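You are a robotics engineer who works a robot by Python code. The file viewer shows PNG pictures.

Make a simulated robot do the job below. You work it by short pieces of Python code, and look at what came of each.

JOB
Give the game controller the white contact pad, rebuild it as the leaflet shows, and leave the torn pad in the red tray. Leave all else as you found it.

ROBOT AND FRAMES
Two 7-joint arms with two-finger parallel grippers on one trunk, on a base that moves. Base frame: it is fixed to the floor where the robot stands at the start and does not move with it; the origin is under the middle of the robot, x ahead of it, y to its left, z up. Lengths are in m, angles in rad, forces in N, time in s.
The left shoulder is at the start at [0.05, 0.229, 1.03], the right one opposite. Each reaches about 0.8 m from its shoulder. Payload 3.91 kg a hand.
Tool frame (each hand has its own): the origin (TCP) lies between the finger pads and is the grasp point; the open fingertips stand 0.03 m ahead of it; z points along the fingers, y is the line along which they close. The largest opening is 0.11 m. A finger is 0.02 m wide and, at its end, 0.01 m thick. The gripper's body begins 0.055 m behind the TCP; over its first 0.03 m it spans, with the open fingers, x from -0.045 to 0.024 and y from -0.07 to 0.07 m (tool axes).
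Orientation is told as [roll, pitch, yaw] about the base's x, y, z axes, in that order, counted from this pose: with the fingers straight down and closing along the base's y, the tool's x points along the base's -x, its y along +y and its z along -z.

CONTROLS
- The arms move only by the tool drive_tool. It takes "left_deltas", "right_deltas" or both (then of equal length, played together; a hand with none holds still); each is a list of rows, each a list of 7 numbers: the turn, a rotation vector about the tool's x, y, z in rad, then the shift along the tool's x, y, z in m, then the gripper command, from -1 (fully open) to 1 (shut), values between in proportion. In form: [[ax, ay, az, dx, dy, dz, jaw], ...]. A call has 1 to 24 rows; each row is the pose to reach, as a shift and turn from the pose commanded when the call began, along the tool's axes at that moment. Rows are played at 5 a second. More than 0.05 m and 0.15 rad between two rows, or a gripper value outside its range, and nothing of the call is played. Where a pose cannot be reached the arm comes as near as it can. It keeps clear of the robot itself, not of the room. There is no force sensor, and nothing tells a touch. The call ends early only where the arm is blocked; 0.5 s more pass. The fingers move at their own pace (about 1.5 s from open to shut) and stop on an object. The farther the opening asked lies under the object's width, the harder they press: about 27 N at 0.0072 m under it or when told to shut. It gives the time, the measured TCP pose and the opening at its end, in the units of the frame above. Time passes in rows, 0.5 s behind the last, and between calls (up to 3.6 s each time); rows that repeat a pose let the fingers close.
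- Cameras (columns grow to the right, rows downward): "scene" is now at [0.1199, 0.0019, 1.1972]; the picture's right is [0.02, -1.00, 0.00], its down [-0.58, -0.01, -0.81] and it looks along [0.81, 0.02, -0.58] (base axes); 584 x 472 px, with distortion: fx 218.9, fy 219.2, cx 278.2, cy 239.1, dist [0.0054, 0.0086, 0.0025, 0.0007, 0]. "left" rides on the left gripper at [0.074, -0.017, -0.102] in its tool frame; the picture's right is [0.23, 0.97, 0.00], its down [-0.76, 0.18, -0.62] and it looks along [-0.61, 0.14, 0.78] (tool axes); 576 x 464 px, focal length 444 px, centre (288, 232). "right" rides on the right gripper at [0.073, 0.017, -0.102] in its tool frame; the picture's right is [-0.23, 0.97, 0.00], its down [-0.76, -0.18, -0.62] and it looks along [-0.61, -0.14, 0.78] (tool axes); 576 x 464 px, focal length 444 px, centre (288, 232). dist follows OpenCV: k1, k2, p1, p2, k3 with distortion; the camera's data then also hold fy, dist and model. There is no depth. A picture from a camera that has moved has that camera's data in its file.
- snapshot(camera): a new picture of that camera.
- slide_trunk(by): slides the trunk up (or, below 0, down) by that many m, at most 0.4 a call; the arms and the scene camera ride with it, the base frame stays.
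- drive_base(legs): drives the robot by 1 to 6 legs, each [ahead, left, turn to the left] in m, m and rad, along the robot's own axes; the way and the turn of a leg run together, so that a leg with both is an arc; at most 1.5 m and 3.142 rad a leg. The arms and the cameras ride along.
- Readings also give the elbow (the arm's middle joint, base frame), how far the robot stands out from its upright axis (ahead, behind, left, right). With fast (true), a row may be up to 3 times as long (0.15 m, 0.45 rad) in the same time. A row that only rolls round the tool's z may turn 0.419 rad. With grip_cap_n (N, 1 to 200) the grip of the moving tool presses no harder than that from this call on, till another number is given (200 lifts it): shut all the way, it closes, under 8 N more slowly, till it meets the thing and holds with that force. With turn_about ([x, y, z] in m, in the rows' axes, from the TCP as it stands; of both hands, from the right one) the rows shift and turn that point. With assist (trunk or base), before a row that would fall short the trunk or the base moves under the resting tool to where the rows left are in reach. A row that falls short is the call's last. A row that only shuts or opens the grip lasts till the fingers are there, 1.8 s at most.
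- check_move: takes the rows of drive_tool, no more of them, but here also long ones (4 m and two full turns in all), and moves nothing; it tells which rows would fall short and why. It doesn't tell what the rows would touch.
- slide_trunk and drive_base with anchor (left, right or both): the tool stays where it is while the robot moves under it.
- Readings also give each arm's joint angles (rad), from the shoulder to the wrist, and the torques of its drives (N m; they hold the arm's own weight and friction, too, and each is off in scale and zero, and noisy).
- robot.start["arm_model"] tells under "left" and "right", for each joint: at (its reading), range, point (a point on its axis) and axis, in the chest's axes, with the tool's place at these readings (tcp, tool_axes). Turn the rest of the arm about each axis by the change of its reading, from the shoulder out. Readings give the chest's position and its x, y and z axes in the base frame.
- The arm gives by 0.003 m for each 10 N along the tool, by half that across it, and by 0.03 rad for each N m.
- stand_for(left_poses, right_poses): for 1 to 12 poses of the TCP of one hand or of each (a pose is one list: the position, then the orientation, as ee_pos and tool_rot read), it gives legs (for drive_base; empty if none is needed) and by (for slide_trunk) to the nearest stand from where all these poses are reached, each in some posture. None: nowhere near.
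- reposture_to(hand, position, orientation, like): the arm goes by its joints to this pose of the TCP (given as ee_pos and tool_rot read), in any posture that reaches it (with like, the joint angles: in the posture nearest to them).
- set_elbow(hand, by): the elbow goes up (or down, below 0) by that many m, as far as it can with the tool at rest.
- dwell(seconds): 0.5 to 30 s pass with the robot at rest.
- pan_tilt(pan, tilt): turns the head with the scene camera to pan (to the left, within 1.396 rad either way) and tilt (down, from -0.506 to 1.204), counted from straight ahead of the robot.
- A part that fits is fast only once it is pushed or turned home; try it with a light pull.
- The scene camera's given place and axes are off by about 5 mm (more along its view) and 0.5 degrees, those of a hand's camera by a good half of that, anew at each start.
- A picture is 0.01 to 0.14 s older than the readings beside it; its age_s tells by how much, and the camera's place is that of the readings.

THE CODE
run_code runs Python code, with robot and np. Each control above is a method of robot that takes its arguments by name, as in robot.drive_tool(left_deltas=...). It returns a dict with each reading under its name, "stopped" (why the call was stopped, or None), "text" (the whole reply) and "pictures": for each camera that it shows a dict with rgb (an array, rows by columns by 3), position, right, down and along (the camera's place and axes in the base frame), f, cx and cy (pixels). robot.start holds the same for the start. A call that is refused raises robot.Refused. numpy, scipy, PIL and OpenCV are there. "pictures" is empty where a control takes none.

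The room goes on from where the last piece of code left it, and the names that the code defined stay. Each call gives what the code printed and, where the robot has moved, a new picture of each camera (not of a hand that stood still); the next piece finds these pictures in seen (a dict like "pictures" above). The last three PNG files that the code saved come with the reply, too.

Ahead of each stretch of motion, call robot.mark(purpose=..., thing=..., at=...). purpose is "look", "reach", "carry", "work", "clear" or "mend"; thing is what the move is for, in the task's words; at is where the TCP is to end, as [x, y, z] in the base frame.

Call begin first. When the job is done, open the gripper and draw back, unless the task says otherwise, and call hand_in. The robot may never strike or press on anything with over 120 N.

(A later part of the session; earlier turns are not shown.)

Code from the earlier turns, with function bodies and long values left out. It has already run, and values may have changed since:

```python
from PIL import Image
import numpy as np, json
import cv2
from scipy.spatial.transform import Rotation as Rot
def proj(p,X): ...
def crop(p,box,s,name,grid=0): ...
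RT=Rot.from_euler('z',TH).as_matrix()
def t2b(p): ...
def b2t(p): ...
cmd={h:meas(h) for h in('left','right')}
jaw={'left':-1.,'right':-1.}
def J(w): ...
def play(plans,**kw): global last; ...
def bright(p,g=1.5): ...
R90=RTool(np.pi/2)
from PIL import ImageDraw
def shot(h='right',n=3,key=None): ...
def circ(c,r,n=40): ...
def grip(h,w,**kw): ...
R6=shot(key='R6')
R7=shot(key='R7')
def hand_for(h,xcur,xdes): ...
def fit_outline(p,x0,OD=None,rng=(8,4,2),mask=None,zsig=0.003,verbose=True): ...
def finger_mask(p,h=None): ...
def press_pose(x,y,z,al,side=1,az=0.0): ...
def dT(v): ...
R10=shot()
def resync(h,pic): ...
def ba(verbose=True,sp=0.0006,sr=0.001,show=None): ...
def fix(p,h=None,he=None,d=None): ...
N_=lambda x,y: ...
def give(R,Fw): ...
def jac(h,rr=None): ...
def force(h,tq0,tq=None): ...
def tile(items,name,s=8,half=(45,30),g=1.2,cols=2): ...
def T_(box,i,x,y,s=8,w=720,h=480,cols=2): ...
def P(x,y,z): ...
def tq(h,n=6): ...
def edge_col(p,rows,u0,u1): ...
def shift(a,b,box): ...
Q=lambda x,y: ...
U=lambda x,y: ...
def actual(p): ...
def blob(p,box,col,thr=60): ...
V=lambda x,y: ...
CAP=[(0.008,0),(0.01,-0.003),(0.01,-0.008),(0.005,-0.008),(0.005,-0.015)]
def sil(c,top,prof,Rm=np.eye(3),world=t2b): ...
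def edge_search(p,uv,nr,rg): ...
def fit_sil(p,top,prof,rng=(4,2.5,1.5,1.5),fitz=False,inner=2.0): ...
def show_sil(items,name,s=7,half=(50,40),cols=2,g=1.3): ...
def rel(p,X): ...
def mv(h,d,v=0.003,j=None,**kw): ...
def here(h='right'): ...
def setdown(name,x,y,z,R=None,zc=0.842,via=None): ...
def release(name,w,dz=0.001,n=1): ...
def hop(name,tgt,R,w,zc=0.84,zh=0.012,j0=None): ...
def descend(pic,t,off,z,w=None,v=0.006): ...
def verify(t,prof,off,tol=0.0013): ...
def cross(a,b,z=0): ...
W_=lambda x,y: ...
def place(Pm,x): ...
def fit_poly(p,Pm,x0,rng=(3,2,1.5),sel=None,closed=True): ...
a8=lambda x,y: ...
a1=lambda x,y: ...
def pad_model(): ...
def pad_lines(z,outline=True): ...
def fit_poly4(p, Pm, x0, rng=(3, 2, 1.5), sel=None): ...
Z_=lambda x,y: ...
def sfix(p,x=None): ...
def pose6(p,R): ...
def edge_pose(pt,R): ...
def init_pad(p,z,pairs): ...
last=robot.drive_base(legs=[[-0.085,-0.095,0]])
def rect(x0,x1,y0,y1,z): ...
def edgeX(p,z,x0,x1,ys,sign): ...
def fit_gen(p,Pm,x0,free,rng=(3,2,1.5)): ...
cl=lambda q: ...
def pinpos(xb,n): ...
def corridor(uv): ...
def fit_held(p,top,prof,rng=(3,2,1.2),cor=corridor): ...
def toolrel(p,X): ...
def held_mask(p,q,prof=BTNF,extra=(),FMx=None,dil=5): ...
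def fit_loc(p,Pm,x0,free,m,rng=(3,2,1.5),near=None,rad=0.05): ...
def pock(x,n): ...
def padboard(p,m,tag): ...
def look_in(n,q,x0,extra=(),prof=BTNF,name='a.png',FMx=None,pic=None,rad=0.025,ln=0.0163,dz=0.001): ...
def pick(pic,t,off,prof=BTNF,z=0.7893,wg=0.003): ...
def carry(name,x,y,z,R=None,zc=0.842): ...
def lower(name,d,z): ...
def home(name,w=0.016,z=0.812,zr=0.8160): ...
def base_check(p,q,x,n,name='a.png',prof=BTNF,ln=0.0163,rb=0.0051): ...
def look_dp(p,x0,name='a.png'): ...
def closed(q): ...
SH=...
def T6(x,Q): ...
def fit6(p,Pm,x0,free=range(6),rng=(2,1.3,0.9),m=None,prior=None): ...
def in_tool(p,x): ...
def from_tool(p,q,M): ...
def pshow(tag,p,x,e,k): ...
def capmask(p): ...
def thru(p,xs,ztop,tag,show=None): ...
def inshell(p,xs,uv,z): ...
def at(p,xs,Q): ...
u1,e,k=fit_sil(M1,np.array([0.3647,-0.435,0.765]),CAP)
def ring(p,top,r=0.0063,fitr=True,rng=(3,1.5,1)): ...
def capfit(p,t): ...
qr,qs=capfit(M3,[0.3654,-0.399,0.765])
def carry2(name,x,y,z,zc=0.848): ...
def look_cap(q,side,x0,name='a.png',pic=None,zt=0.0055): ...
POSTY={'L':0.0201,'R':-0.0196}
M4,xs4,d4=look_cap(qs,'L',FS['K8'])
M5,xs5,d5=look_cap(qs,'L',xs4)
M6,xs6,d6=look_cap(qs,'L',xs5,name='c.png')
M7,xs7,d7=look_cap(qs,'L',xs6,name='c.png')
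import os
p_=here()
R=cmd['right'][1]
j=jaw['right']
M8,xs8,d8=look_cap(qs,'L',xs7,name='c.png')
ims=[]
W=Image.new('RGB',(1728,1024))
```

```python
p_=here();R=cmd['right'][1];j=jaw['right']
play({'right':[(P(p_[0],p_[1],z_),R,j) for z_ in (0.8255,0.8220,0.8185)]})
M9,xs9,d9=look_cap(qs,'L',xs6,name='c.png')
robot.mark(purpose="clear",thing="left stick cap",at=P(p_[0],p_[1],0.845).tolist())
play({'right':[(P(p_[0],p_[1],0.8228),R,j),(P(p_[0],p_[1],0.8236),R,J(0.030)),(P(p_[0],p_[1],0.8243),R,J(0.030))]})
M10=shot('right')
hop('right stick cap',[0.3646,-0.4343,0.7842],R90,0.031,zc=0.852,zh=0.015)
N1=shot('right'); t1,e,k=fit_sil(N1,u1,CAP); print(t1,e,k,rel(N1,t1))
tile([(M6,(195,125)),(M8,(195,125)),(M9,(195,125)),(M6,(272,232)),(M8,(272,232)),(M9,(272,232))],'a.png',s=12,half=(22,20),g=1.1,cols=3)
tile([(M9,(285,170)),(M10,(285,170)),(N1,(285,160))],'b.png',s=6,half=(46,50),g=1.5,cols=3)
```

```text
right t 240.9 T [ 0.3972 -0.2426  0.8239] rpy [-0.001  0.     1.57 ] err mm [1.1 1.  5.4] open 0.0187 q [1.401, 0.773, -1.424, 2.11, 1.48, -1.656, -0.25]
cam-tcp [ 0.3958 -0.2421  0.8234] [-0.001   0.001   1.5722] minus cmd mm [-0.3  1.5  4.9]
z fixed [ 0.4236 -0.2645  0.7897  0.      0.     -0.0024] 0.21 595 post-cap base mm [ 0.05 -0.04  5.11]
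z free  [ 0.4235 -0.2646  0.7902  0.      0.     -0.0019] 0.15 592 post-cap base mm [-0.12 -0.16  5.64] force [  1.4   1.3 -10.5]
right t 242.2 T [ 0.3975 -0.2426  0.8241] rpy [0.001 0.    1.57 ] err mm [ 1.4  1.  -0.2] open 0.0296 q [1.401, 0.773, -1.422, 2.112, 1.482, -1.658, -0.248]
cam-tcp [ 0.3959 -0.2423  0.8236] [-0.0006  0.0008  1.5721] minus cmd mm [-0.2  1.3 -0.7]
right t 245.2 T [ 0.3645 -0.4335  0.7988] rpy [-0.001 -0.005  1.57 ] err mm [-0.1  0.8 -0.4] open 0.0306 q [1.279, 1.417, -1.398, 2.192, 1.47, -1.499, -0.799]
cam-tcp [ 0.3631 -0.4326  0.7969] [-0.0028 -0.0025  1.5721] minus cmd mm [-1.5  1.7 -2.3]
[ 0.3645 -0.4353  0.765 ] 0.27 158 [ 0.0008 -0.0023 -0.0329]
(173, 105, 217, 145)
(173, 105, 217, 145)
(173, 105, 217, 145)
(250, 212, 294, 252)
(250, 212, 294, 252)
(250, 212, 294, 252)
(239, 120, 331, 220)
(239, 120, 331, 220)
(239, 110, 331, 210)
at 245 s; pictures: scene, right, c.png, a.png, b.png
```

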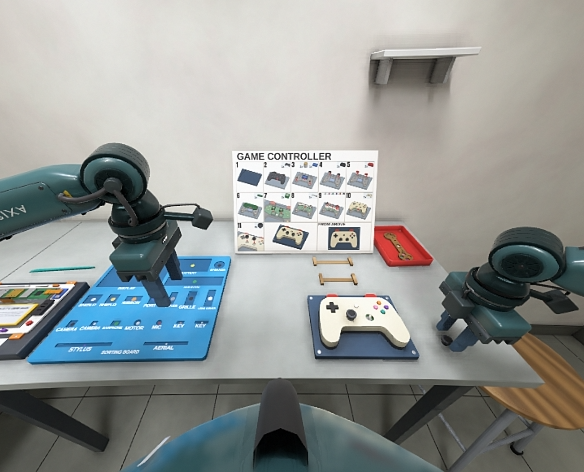

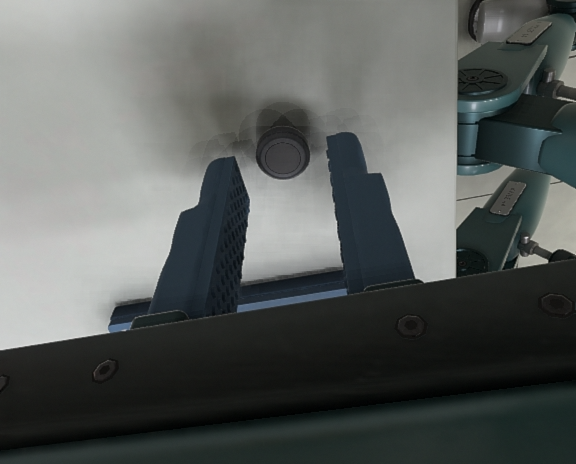

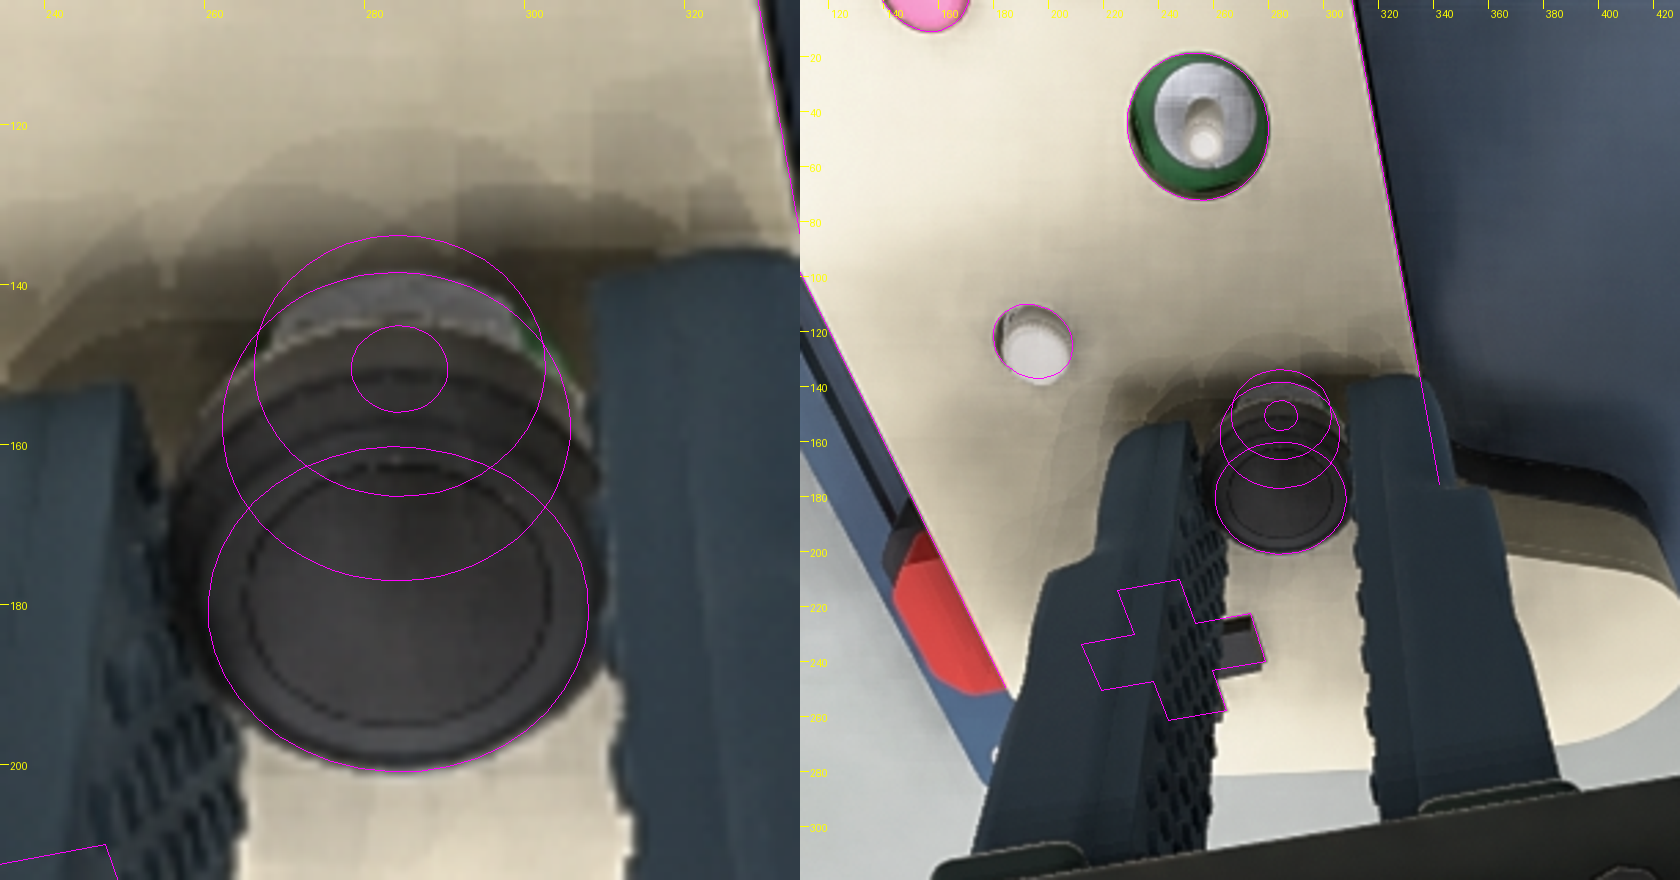

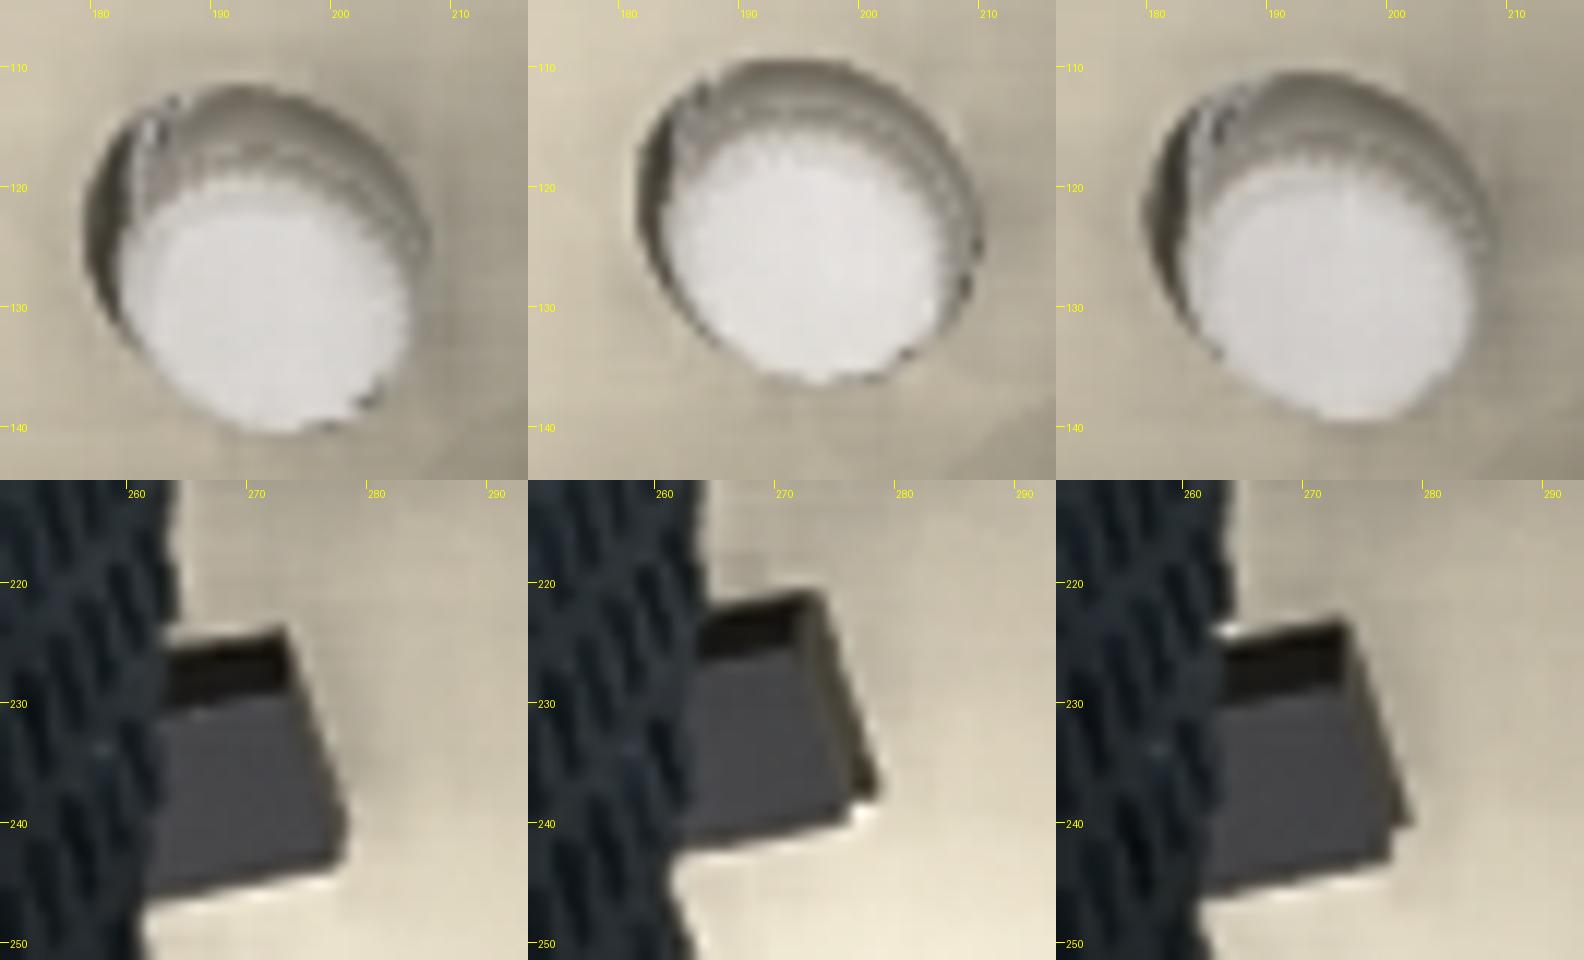

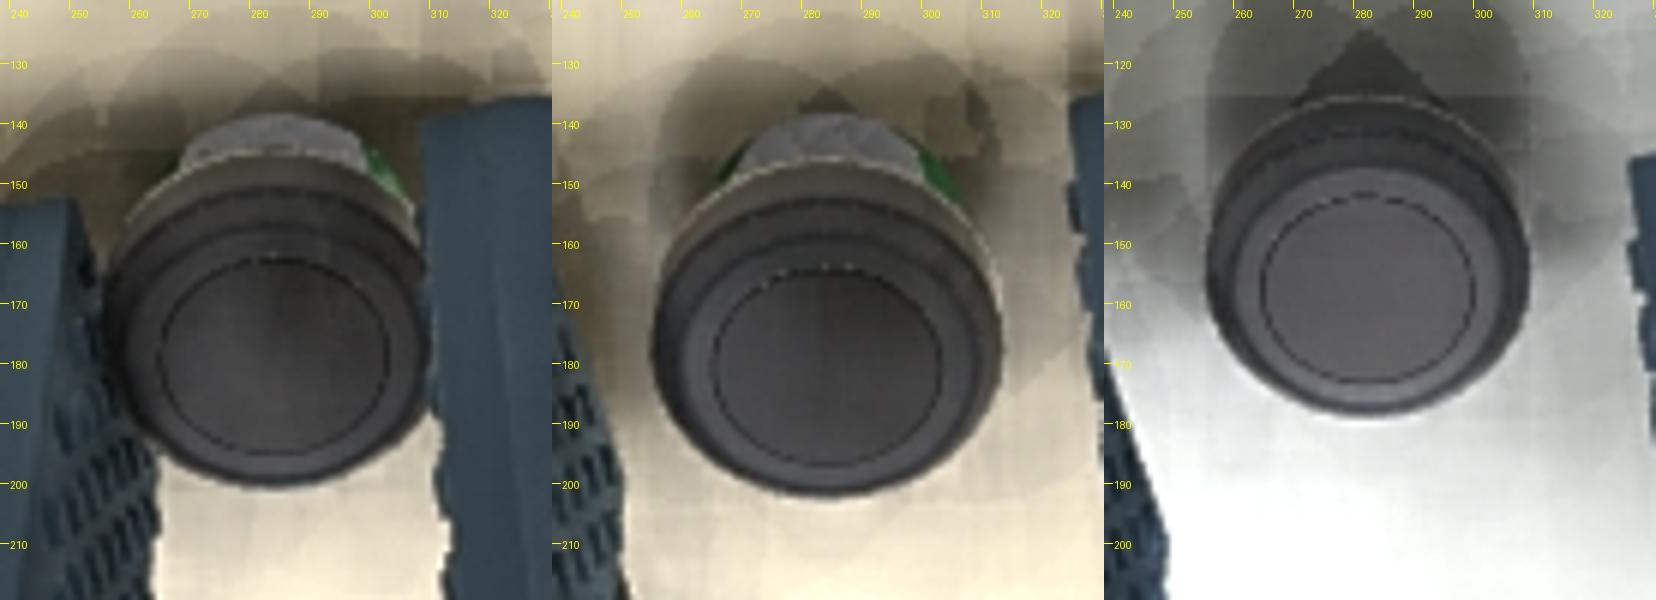

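```python
def shellfit(p,x0,caps):
    c=fix(p);m=finger_mask(p).astype(np.uint8)
    for t_ in caps: cv2.fillPoly(m,[np.round(sil(c,np.array(t_),CAP)[0]).astype(np.int32)],1)
    return fit6(p,SH,x0,m=cv2.dilate(m,np.ones((5,5),np.uint8))>0)[0]
PIC={'M4':M4,'M5':M5,'M6':M6,'M7':M7,'M8':M8,'M9':M9,'M10':M10};XS={}
for t,p in PIC.items():
    Pp,Rr_=actual(p);XS[t]=shellfit(p,dict(M4=xs4,M5=xs5,M6=xs6,M7=xs7,M8=xs8,M9=xs9,M10=xs9)[t],[b2t(Pp+Rr_@qs)])
def warp(p,xs,pr,xr_,box,zl):
    # picture p redrawn as seen in pr, for things at height zl in the shell's frame
    c=fix(pr);uu,vv=np.meshgrid(np.arange(box[0],box[2],0.25),np.arange(box[1],box[3],0.25))
    d=c['along']+((uu.ravel()-c['cx'])/c['f'])[:,None]*c['right']+((vv.ravel()-c['cy'])/c['f'])[:,None]*c['down']
    Rm=Rot.from_rotvec(xr_[3:]).as_matrix();o=(b2t(c['position'])-xr_[:3])@Rm;d=d@RT@Rm;Q=o+d*((zl-o[2])/d[:,2])[:,None]
    uv=proj(fix(p),t2b(T6(xs,Q))).reshape(*uu.shape,2).astype(np.float32);return cv2.remap(p['rgb'],uv[...,0],uv[...,1],cv2.INTER_CUBIC)
def ecc(a,b,m=None):
    g=lambda x:np.log(cv2.GaussianBlur(x.astype(np.float32),(0,0),2).mean(2)+10)
    W_=np.eye(2,3,dtype=np.float32);cc,W_=cv2.findTransformECC(g(a),g(b),W_,cv2.MOTION_TRANSLATION,(3,100,1e-6),m,1);return (W_[:,2]/4).round(2),round(cc,3)
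for nm_,bx,zl in [('R post',(246,33,266,61),0.0),('red button',(141,188,160,235),-0.008),('lower shell wall',(352,154,385,171),-0.028),('top shell foot',(352,167,385,180),-0.017),('white top',(188,114,203,131),0.003),('pink top',(148,0,168,8),0.003)]:
    a=warp(M6,XS['M6'],M6,XS['M6'],bx,zl);out=[]
    for t,p in PIC.items():
        try: out.append((t,*ecc(a,warp(p,XS[t],M6,XS['M6'],bx,zl))))
        except Exception as ex: out.append((t,None,0))
    print(nm_,[(t,None if s is None else s.tolist()) for t,s,c in out])
W=Image.new('RGB',(1680,960))
for i,t in enumerate(['M5','M6','M8','M9']):
    W.paste(Image.fromarray(np.clip(warp(PIC[t],XS[t],M6,XS['M6'],(345,150,450,210),-0.017)*1.8,0,255).astype(np.uint8)).resize((840,480),Image.BICUBIC),(840*(i%2),480*(i//2)))
W.save('a.png')
```

```text
R post [('M4', [-1.6200000047683716, 1.7899999618530273]), ('M5', [-0.8999999761581421, 0.9300000071525574]), ('M6', [-0.0, 0.0]), ('M7', [-2.2300000190734863, -0.4300000071525574]), ('M8', [-2.4800000190734863, -0.23000000417232513]), ('M9', [-1.0499999523162842, 0.6800000071525574]), ('M10', [-3.309999942779541, 1.1200000047683716])]
red button [('M4', [0.44999998807907104, -0.6299999952316284]), ('M5', [0.009999999776482582, -0.25999999046325684]), ('M6', [-0.0, -0.0]), ('M7', [-0.029999999329447746, -0.5400000214576721]), ('M8', [0.28999999165534973, -0.2800000011920929]), ('M9', [0.09000000357627869, -0.2199999988079071]), ('M10', [-0.019999999552965164, -0.3799999952316284])]
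lower shell wall [('M4', [-0.3199999928474426, -0.3100000023841858]), ('M5', [0.12999999523162842, 0.25]), ('M6', [0.0, 0.0]), ('M7', [1.4900000095367432, 0.3700000047683716]), ('M8', [2.450000047683716, -0.5799999833106995]), ('M9', [-0.7099999785423279, -0.05999999865889549]), ('M10', [13.270000457763672, 2.1700000762939453])]
top shell foot [('M4', [-0.6600000262260437, 0.800000011920929]), ('M5', [-0.25, 0.30000001192092896]), ('M6', [0.0, -0.0]), ('M7', [1.6799999475479126, 0.9200000166893005]), ('M8', [1.350000023841858, 0.27000001072883606]), ('M9', [-0.9100000262260437, -0.009999999776482582]), ('M10', [19.959999084472656, 1.840000033378601])]
white top [('M4', [-2.119999885559082, -2.8399999141693115]), ('M5', [-1.4299999475479126, -3.1700000762939453]), ('M6', [0.0, 0.0]), ('M7', [-1.0700000524520874, -1.7799999713897705]), ('M8', None), ('M9', [-0.23999999463558197, -1.2699999809265137]), ('M10', [-1.4800000190734863, -3.9600000381469727])]
pink top [('M4', None), ('M5', None), ('M6', [0.0, -0.0]), ('M7', None), ('M8', None), ('M9', None), ('M10', None)]
at 245 s; pictures: a.png
```

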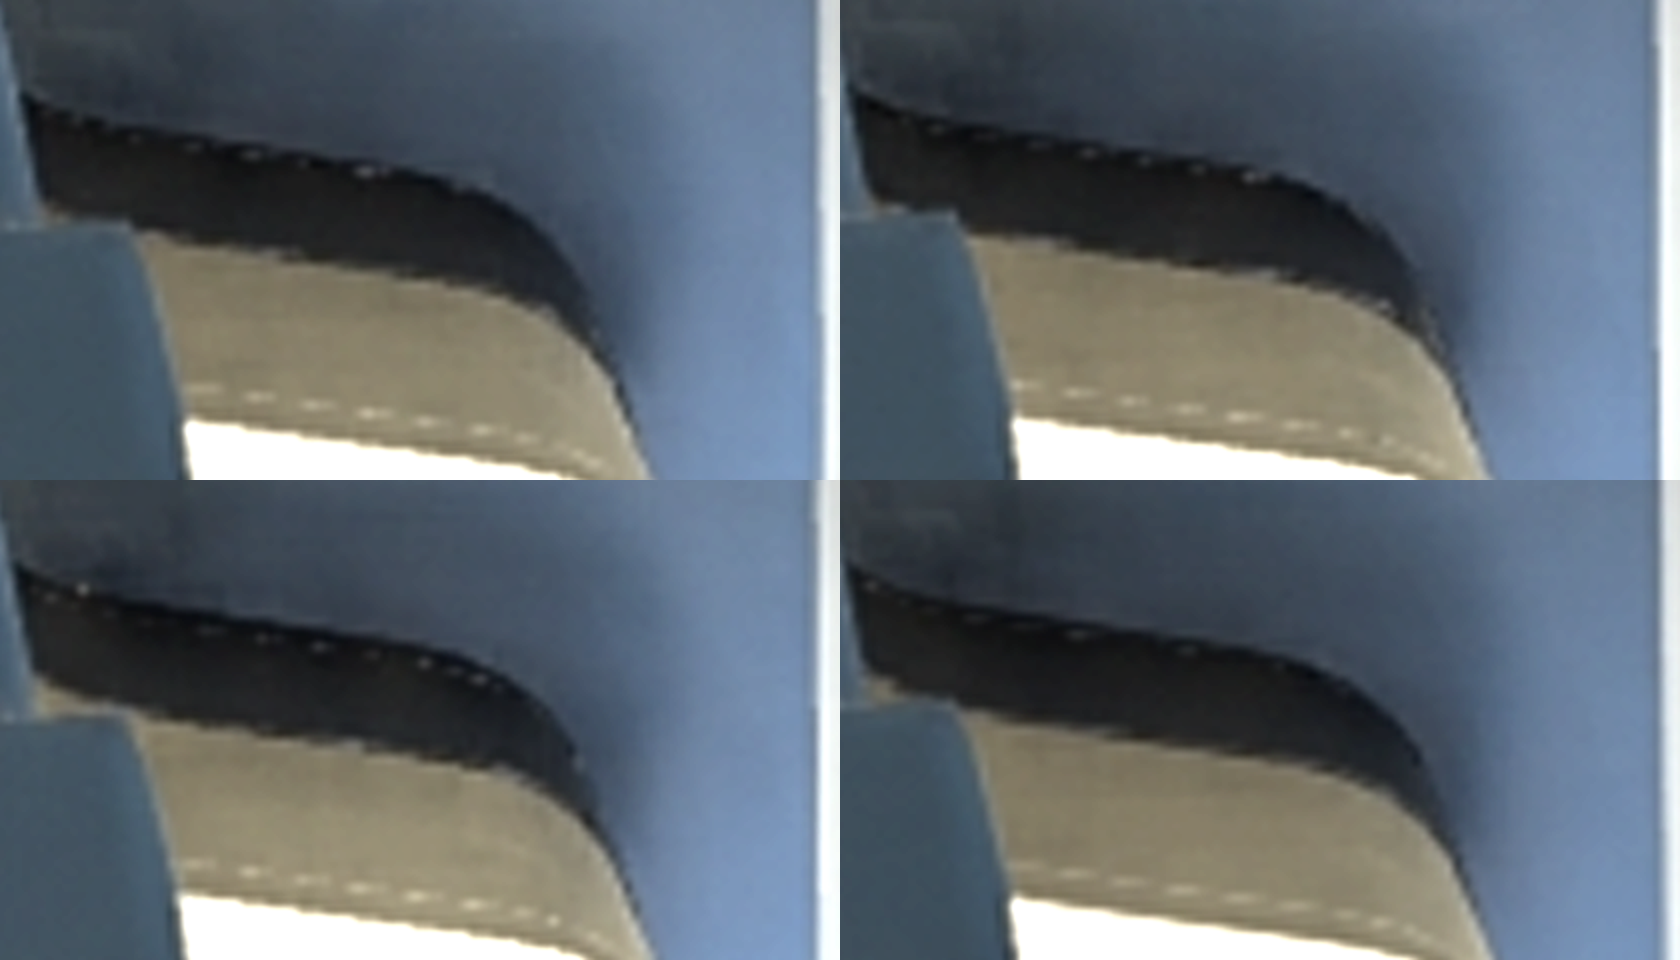

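```python
descend(N1,t1,(0,-0.0015),0.7845)
N2=shot('right');t2,e,k=fit_sil(N2,t1,CAP);print(t2,e,k,rel(N2,t2))
assert np.abs(rel(N2,t2)[:2]-[0,-0.0015]).max()<0.002
grip('right',0.013)
N3=shot('right');qr,qs=capfit(N3,t2)
# where the right post stood in the shell in the last picture of it
c=fix(M10);xs=XS['M10'];dc,r_,e=None,None,None
disc=[closed(np.array(circ((0,0,0),0.0061)))]
xd_,e,k=fit6(M10,disc,np.r_[T6(xs,[[-0.0271,-0.0198,-0.0062]])[0],0,0,0],[0,1],rng=(3,2,1.2));print('disc in shell',(xd_[:3]-xs[:3])*1000,e)
xd4,e,k=fit6(M4,disc,np.r_[T6(XS['M4'],[[-0.0271,-0.0198,-0.0062]])[0],0,0,0],[0,1],rng=(3,2,1.2));print('before',(xd4[:3]-XS['M4'][:3])*1000,e)
pR=xd_[:2]
print(pR,xs)
assert np.abs(pR-[0.3965,-0.2845]).max()<0.002
DONE=[[0.3963,-0.2443,0.8055]]
carry2('right stick cap',pR[0]-0.0002,pR[1]+qs[0]-0.0009,0.8325)
tqr=np.array(last['right_joint torques'])
POSTY['R']=float(xd_[1]-xs[1])
N4,xs4,d4=look_cap(qs,'R',xs9)
```

```text
right t 246.4 T [ 0.3665 -0.435   0.7845] rpy [-0.003 -0.005  1.57 ] err mm [1.2 0.1 0. ] open 0.0306 q [1.25, 1.412, -1.415, 2.176, 1.436, -1.463, -0.805]
cam-tcp [ 0.3652 -0.4352  0.7833] [-0.0021 -0.0037  1.5718] minus cmd mm [-0.2 -0.2 -1.2]
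[ 0.3651 -0.4354  0.765 ] 0.26 167 [-0.0008 -0.0003 -0.0189]
right t 247.2 T [ 0.3665 -0.435   0.7844] rpy [-0.003 -0.005  1.57 ] err mm [ 1.2  0.1 -0.1] open 0.0188 q [1.25, 1.412, -1.415, 2.176, 1.436, -1.463, -0.805]
cam-tcp [ 0.3652 -0.4352  0.7832] [-0.002  -0.0037  1.5717] minus cmd mm [-0.2 -0.2 -1.3]
sil [ 0.2  -0.17 18.8 ] 0.25 ring [ 0.87  0.12 18.8 ] 0.1
disc in shell [-26.5297 -19.3464  -6.588 ] 0.09
before [-26.9973 -19.1813  -6.8366] 0.1
[ 0.3969 -0.2838] [ 0.4235 -0.2644  0.7901  0.0057 -0.0102 -0.0002]
right t 249.9 T [ 0.3958 -0.2837  0.8328] rpy [-0.003 -0.005  1.57 ] err mm [-0.9  0.8  0.3] open 0.0188 q [1.405, 0.909, -1.398, 2.145, 1.506, -1.656, -0.351]
cam-tcp [ 0.3961 -0.2827  0.8326] [-0.0023 -0.0034  1.5688] minus cmd mm [-0.6  1.7  0.1]
z fixed [ 0.423  -0.2641  0.7897  0.      0.     -0.0046] 0.21 584 post-cap base mm [-0.37  0.02 -3.69]
z free  [ 0.423  -0.2641  0.7899  0.      0.     -0.0047] 0.2 581 post-cap base mm [-0.43 -0.02 -3.52] force [0. 0. 0.]
at 250 s; pictures: scene, right, a.png
```

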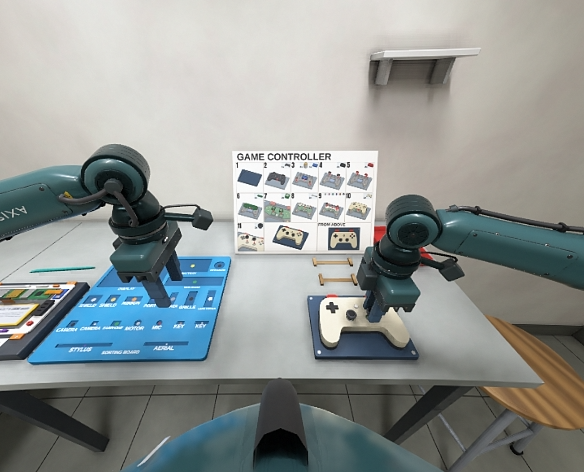

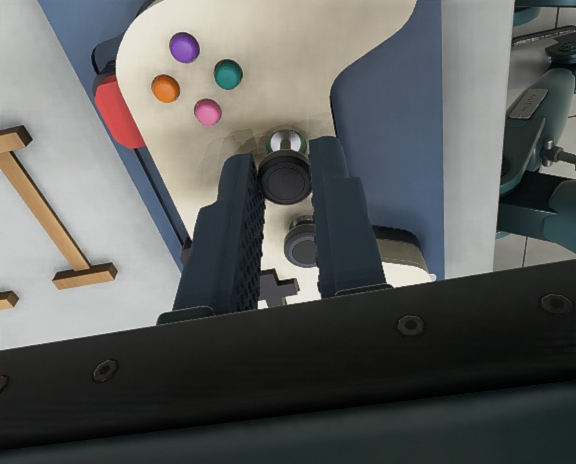

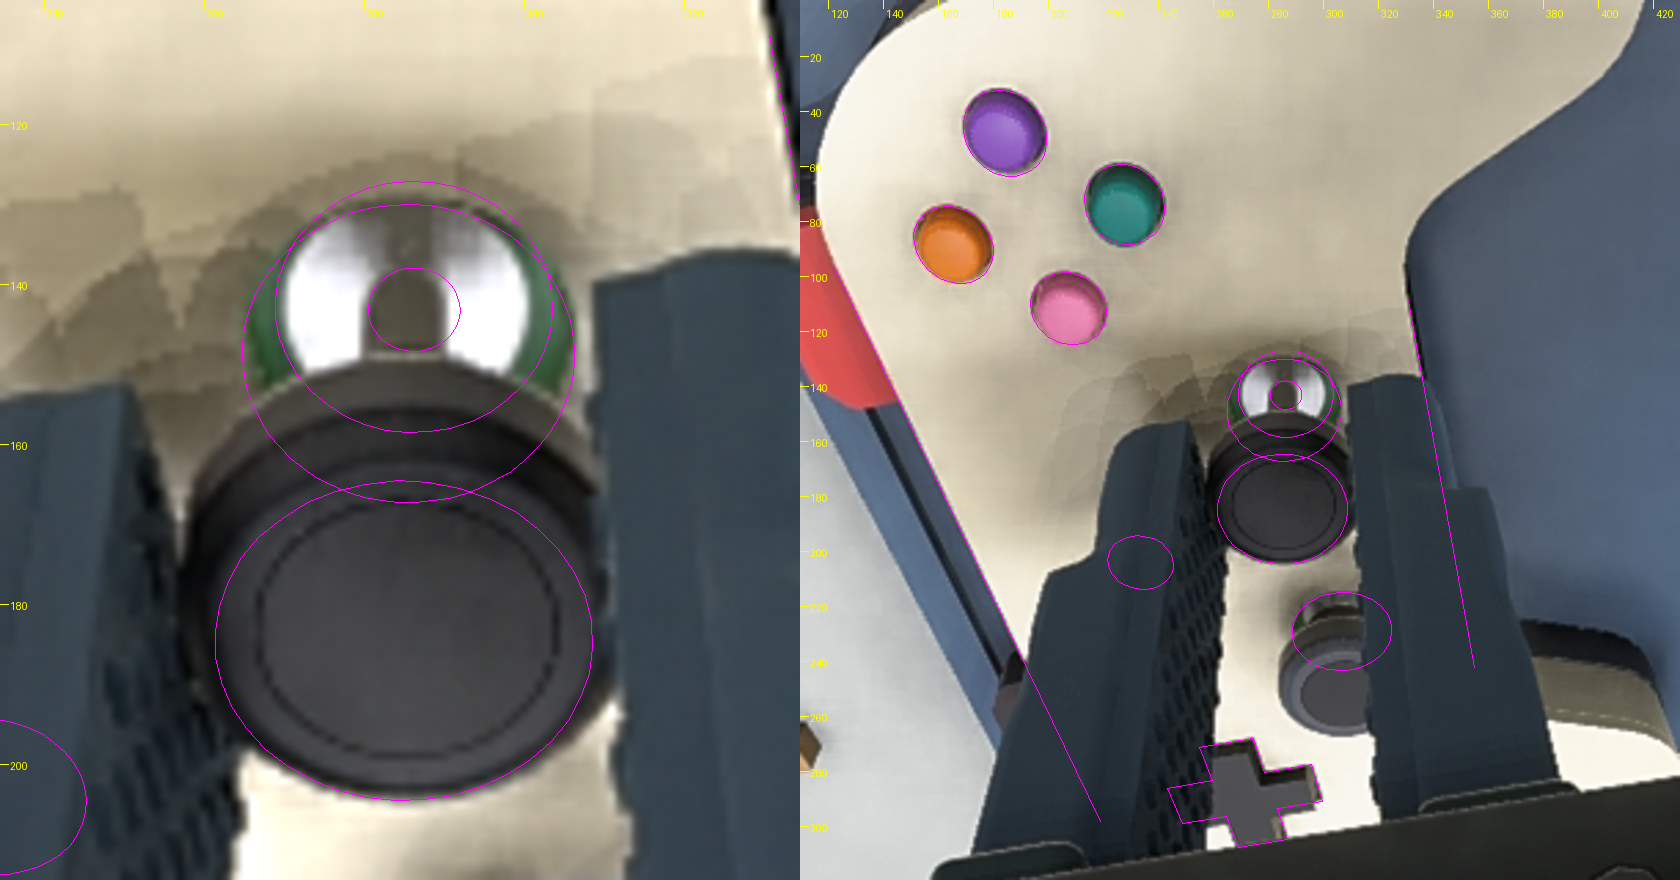

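```python
lower('right stick cap',(0.00038,0.0001),0.8238)
N5,xs5,d5=look_cap(qs,'R',xs4)
tile([(N5,(285,170)),(R6,(285,170))],'b.png',s=7,half=(48,50),g=1.5)
```

```text
right t 251.0 T [ 0.3974 -0.2842  0.8258] rpy [-0.003 -0.005  1.57 ] err mm [0.3 0.2 2. ] open 0.0188 q [1.388, 0.909, -1.408, 2.14, 1.484, -1.642, -0.356]
cam-tcp [ 0.3971 -0.2833  0.8248] [-0.0046 -0.0026  1.5713] minus cmd mm [0. 1. 1.]
z fixed [ 0.4238 -0.2645  0.7897  0.      0.     -0.0025] 0.18 533 post-cap base mm [-0.97  0.08  3.71]
z free  [ 0.4236 -0.2647  0.7901  0.      0.     -0.0024] 0.16 521 post-cap base mm [-1.14 -0.04  4.13] force [ 0.9  0.1 -3.6]
(237, 120, 333, 220)
(237, 120, 333, 220)
at 251 s; pictures: scene, right, a.png, b.png
```

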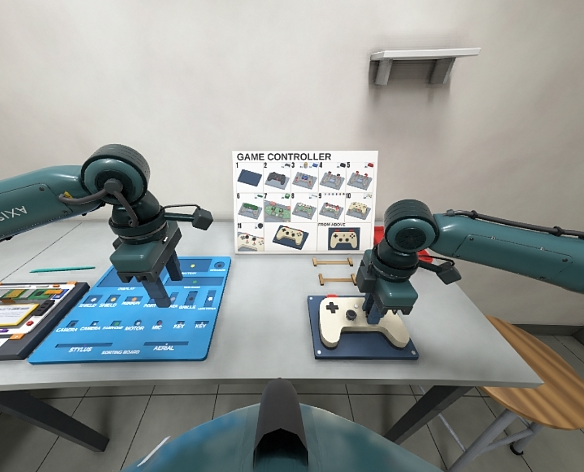

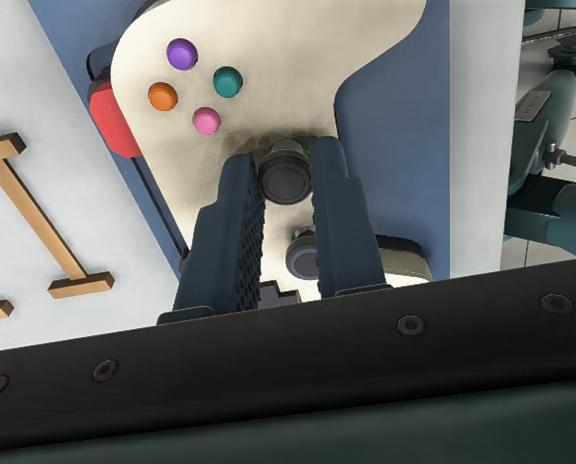

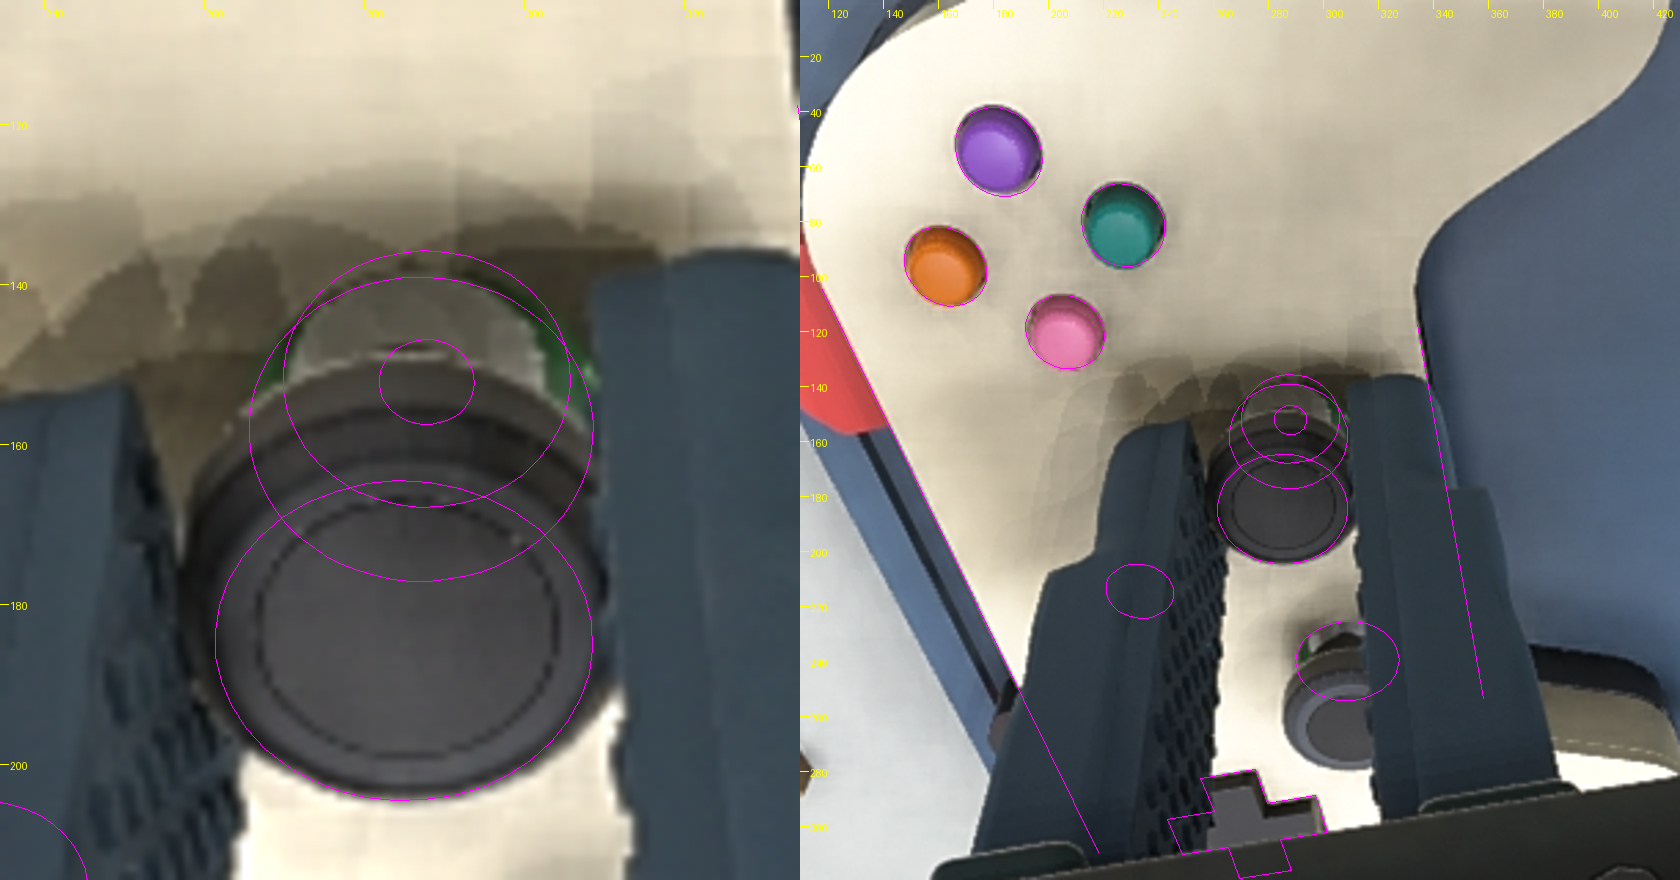

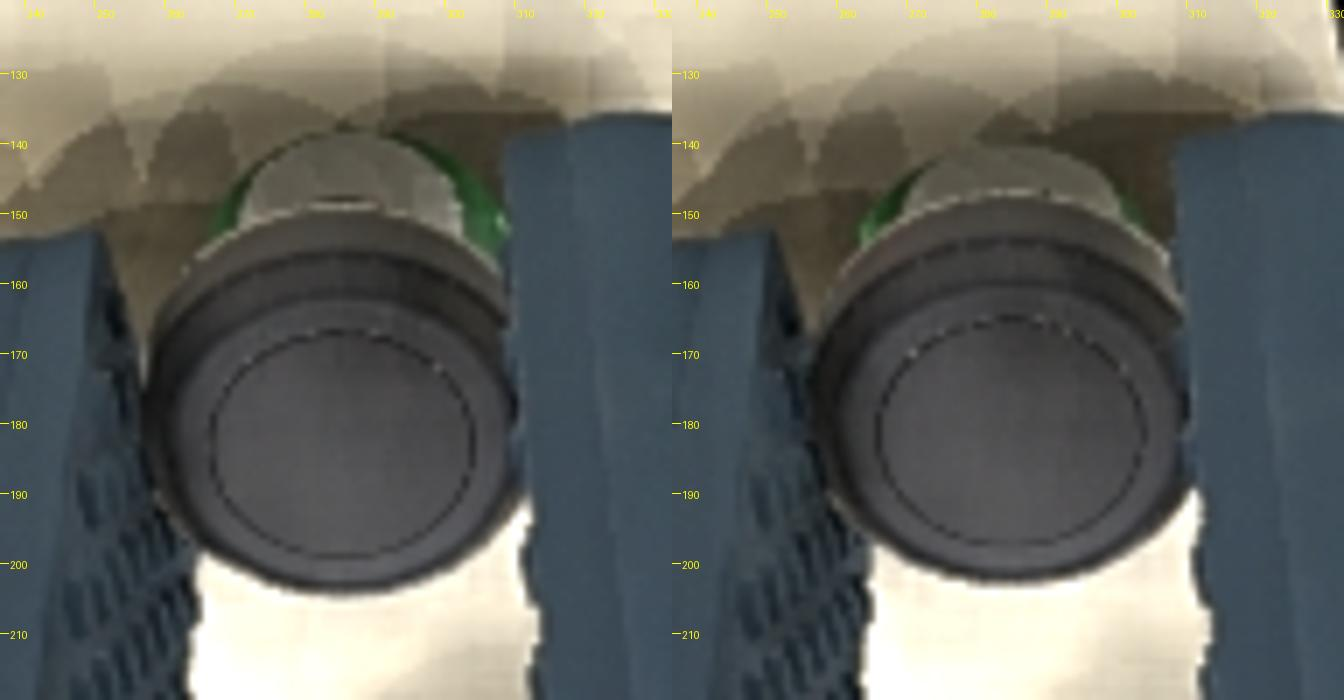

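```python
p_=here();R=cmd['right'][1];q=(p_[0]-0.0006,p_[1]-0.0004);j=jaw['right']
robot.mark(purpose="work",thing="right stick cap",at=P(*q,0.824).tolist())
play({'right':[(P(*q,z_),R,j) for z_ in (0.8212,0.8188,0.8168)]})
N6,xs6,d6=look_cap(qs,'R',xs5,name='c.png')
tile([(N5,(285,170)),(N6,(285,170)),(R6,(285,170))],'b.png',s=6,half=(46,50),g=1.5,cols=3)
```

```text
right t 251.7 T [ 0.3972 -0.2846  0.8229] rpy [-0.01  -0.004  1.571] err mm [0.7 0.2 6.1] open 0.0188 q [1.382, 0.913, -1.408, 2.142, 1.475, -1.637, -0.356]
cam-tcp [ 0.3961 -0.2835  0.8226] [-0.0089 -0.0018  1.5695] minus cmd mm [-0.4  1.3  5.8]
z fixed [ 0.4231 -0.2647  0.7897  0.      0.     -0.0026] 0.19 502 post-cap base mm [-1.15  0.24  6.26]
z free  [ 0.4233 -0.2645  0.7893  0.      0.     -0.0027] 0.17 505 post-cap base mm [-0.97  0.38  5.83] force [  2.6   1.5 -17.3]
(239, 120, 331, 220)
(239, 120, 331, 220)
(239, 120, 331, 220)
at 252 s; pictures: scene, c.png, b.png
```

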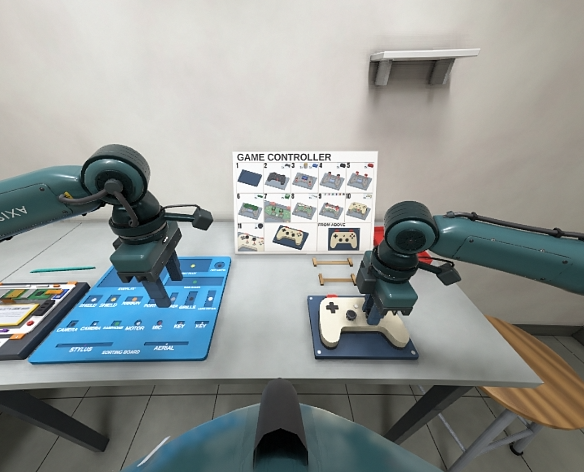

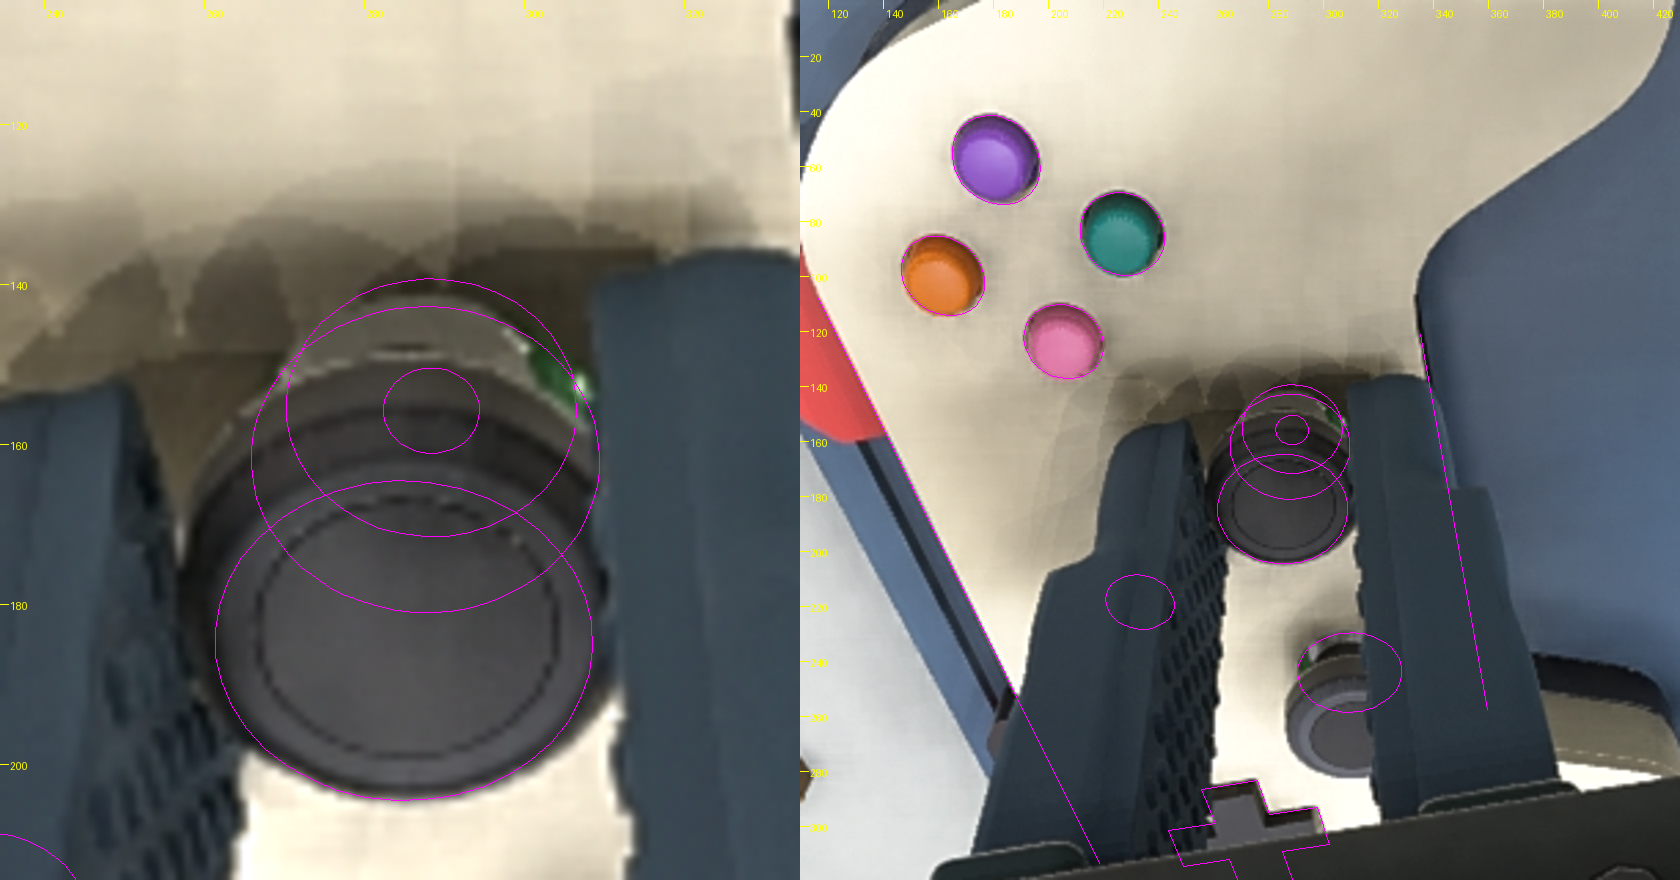

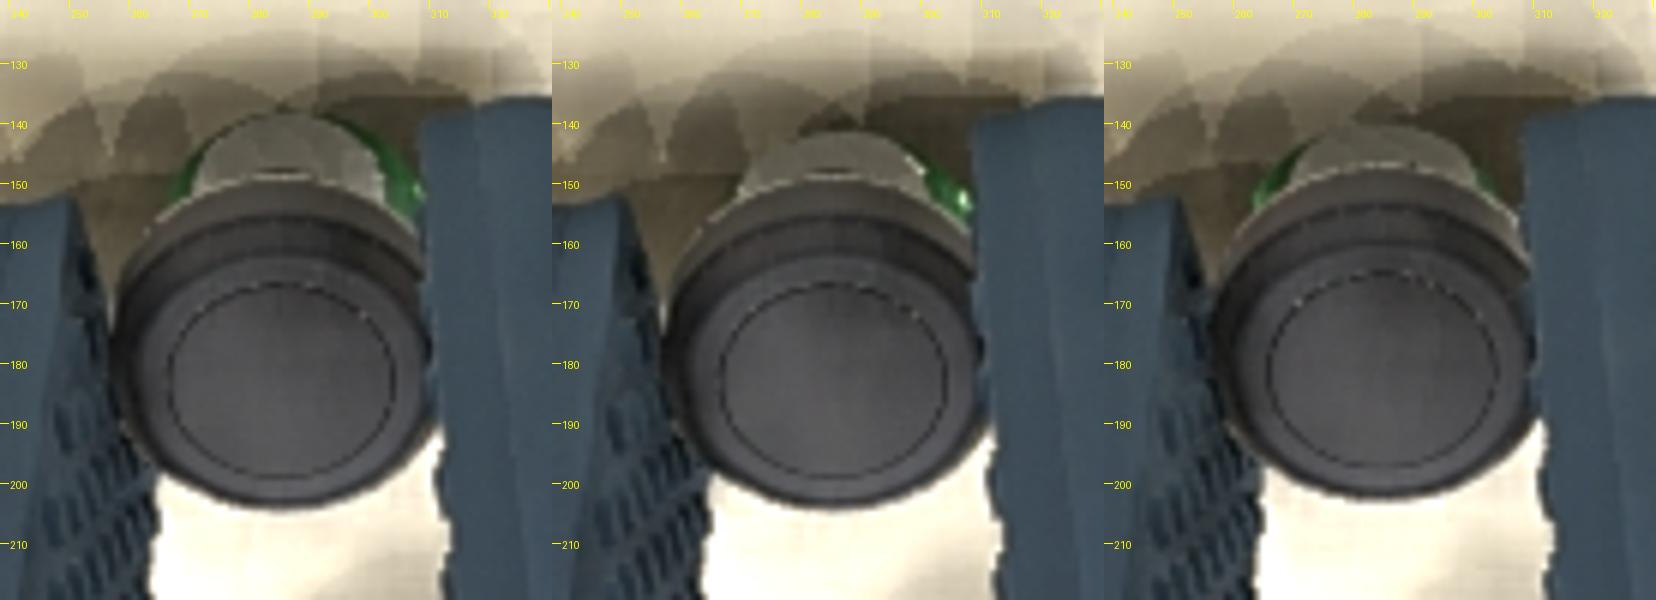

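```python
p_=here();R=cmd['right'][1];q=(p_[0]-0.0004,p_[1]);j=jaw['right']
play({'right':[(P(*q,z_),R,j) for z_ in (0.8208,0.8250,0.8278,0.8292)]})
N7,xs7,d7=look_cap(qs,'R',xs6,name='c.png')
for tag,p,xs in [('N5',N5,xs5),('N6',N6,xs6),('N7',N7,xs7)]:
    Pp,Rr_=actual(p);top=b2t(Pp+Rr_@qs);x=shellfit(p,xs,[top]+DONE);hl=T6(x,[[-0.027,-0.02,0]])[0];print(tag,(x*1000).round(1),'right hole z',hl[2].round(4),'cap top over it',((top-hl)*1000).round(2))
for nm_,bx in [('purple',(160,36,200,76)),('rest',(45,268,118,302)),('left cap',(286,232,314,284))]: print(nm_,shift(N6,N7,bx))
tile([(N6,(286,150)),(N7,(286,150)),(N6,(305,250)),(N7,(305,250))],'b.png',s=13,half=(30,22),g=1.9,cols=2)
```

```text
right t 252.9 T [ 0.3972 -0.2844  0.8289] rpy [-0.002 -0.004  1.571] err mm [ 1.1  0.4 -0.3] open 0.0188 q [1.393, 0.913, -1.398, 2.145, 1.494, -1.651, -0.353]
cam-tcp [ 0.3951 -0.2844  0.8301] [-0.0029 -0.003   1.57  ] minus cmd mm [-1.   0.4  0.9]
z fixed [ 0.4253 -0.2628  0.7897  0.      0.     -0.0075] 0.36 558 post-cap base mm [ 1.68  2.52 -0.48]
z free  [ 0.4242 -0.2635  0.7917  0.      0.      0.0032] 0.22 546 post-cap base mm [0.77 1.58 1.52] force [ 0.2  0.3 -0. ]
N5 [ 423.6 -264.6  790.1    4.9    2.1   -1. ] right hole z 0.7901 cap top over it [ 0.92  0.64 16.38]
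N6 [ 423.4 -264.2  788.8   10.9  -11.7    0.2] right hole z 0.7883 cap top over it [ 0.52  0.   15.64]
N7 [ 424.1 -263.6  791.9   -9.    -2.5    0.4] right hole z 0.792 cap top over it [-0.75 -0.87 18.69]
purple (array([-1.53,  1.55], dtype=float32), 0.987)
rest (array([ 2.22, -4.69], dtype=float32), 0.99)
left cap (array([-3.35, -3.64], dtype=float32), 0.95)
(256, 128, 316, 172)
(256, 128, 316, 172)
(275, 228, 335, 272)
(275, 228, 335, 272)
at 253 s; pictures: scene, right, c.png, b.png
```

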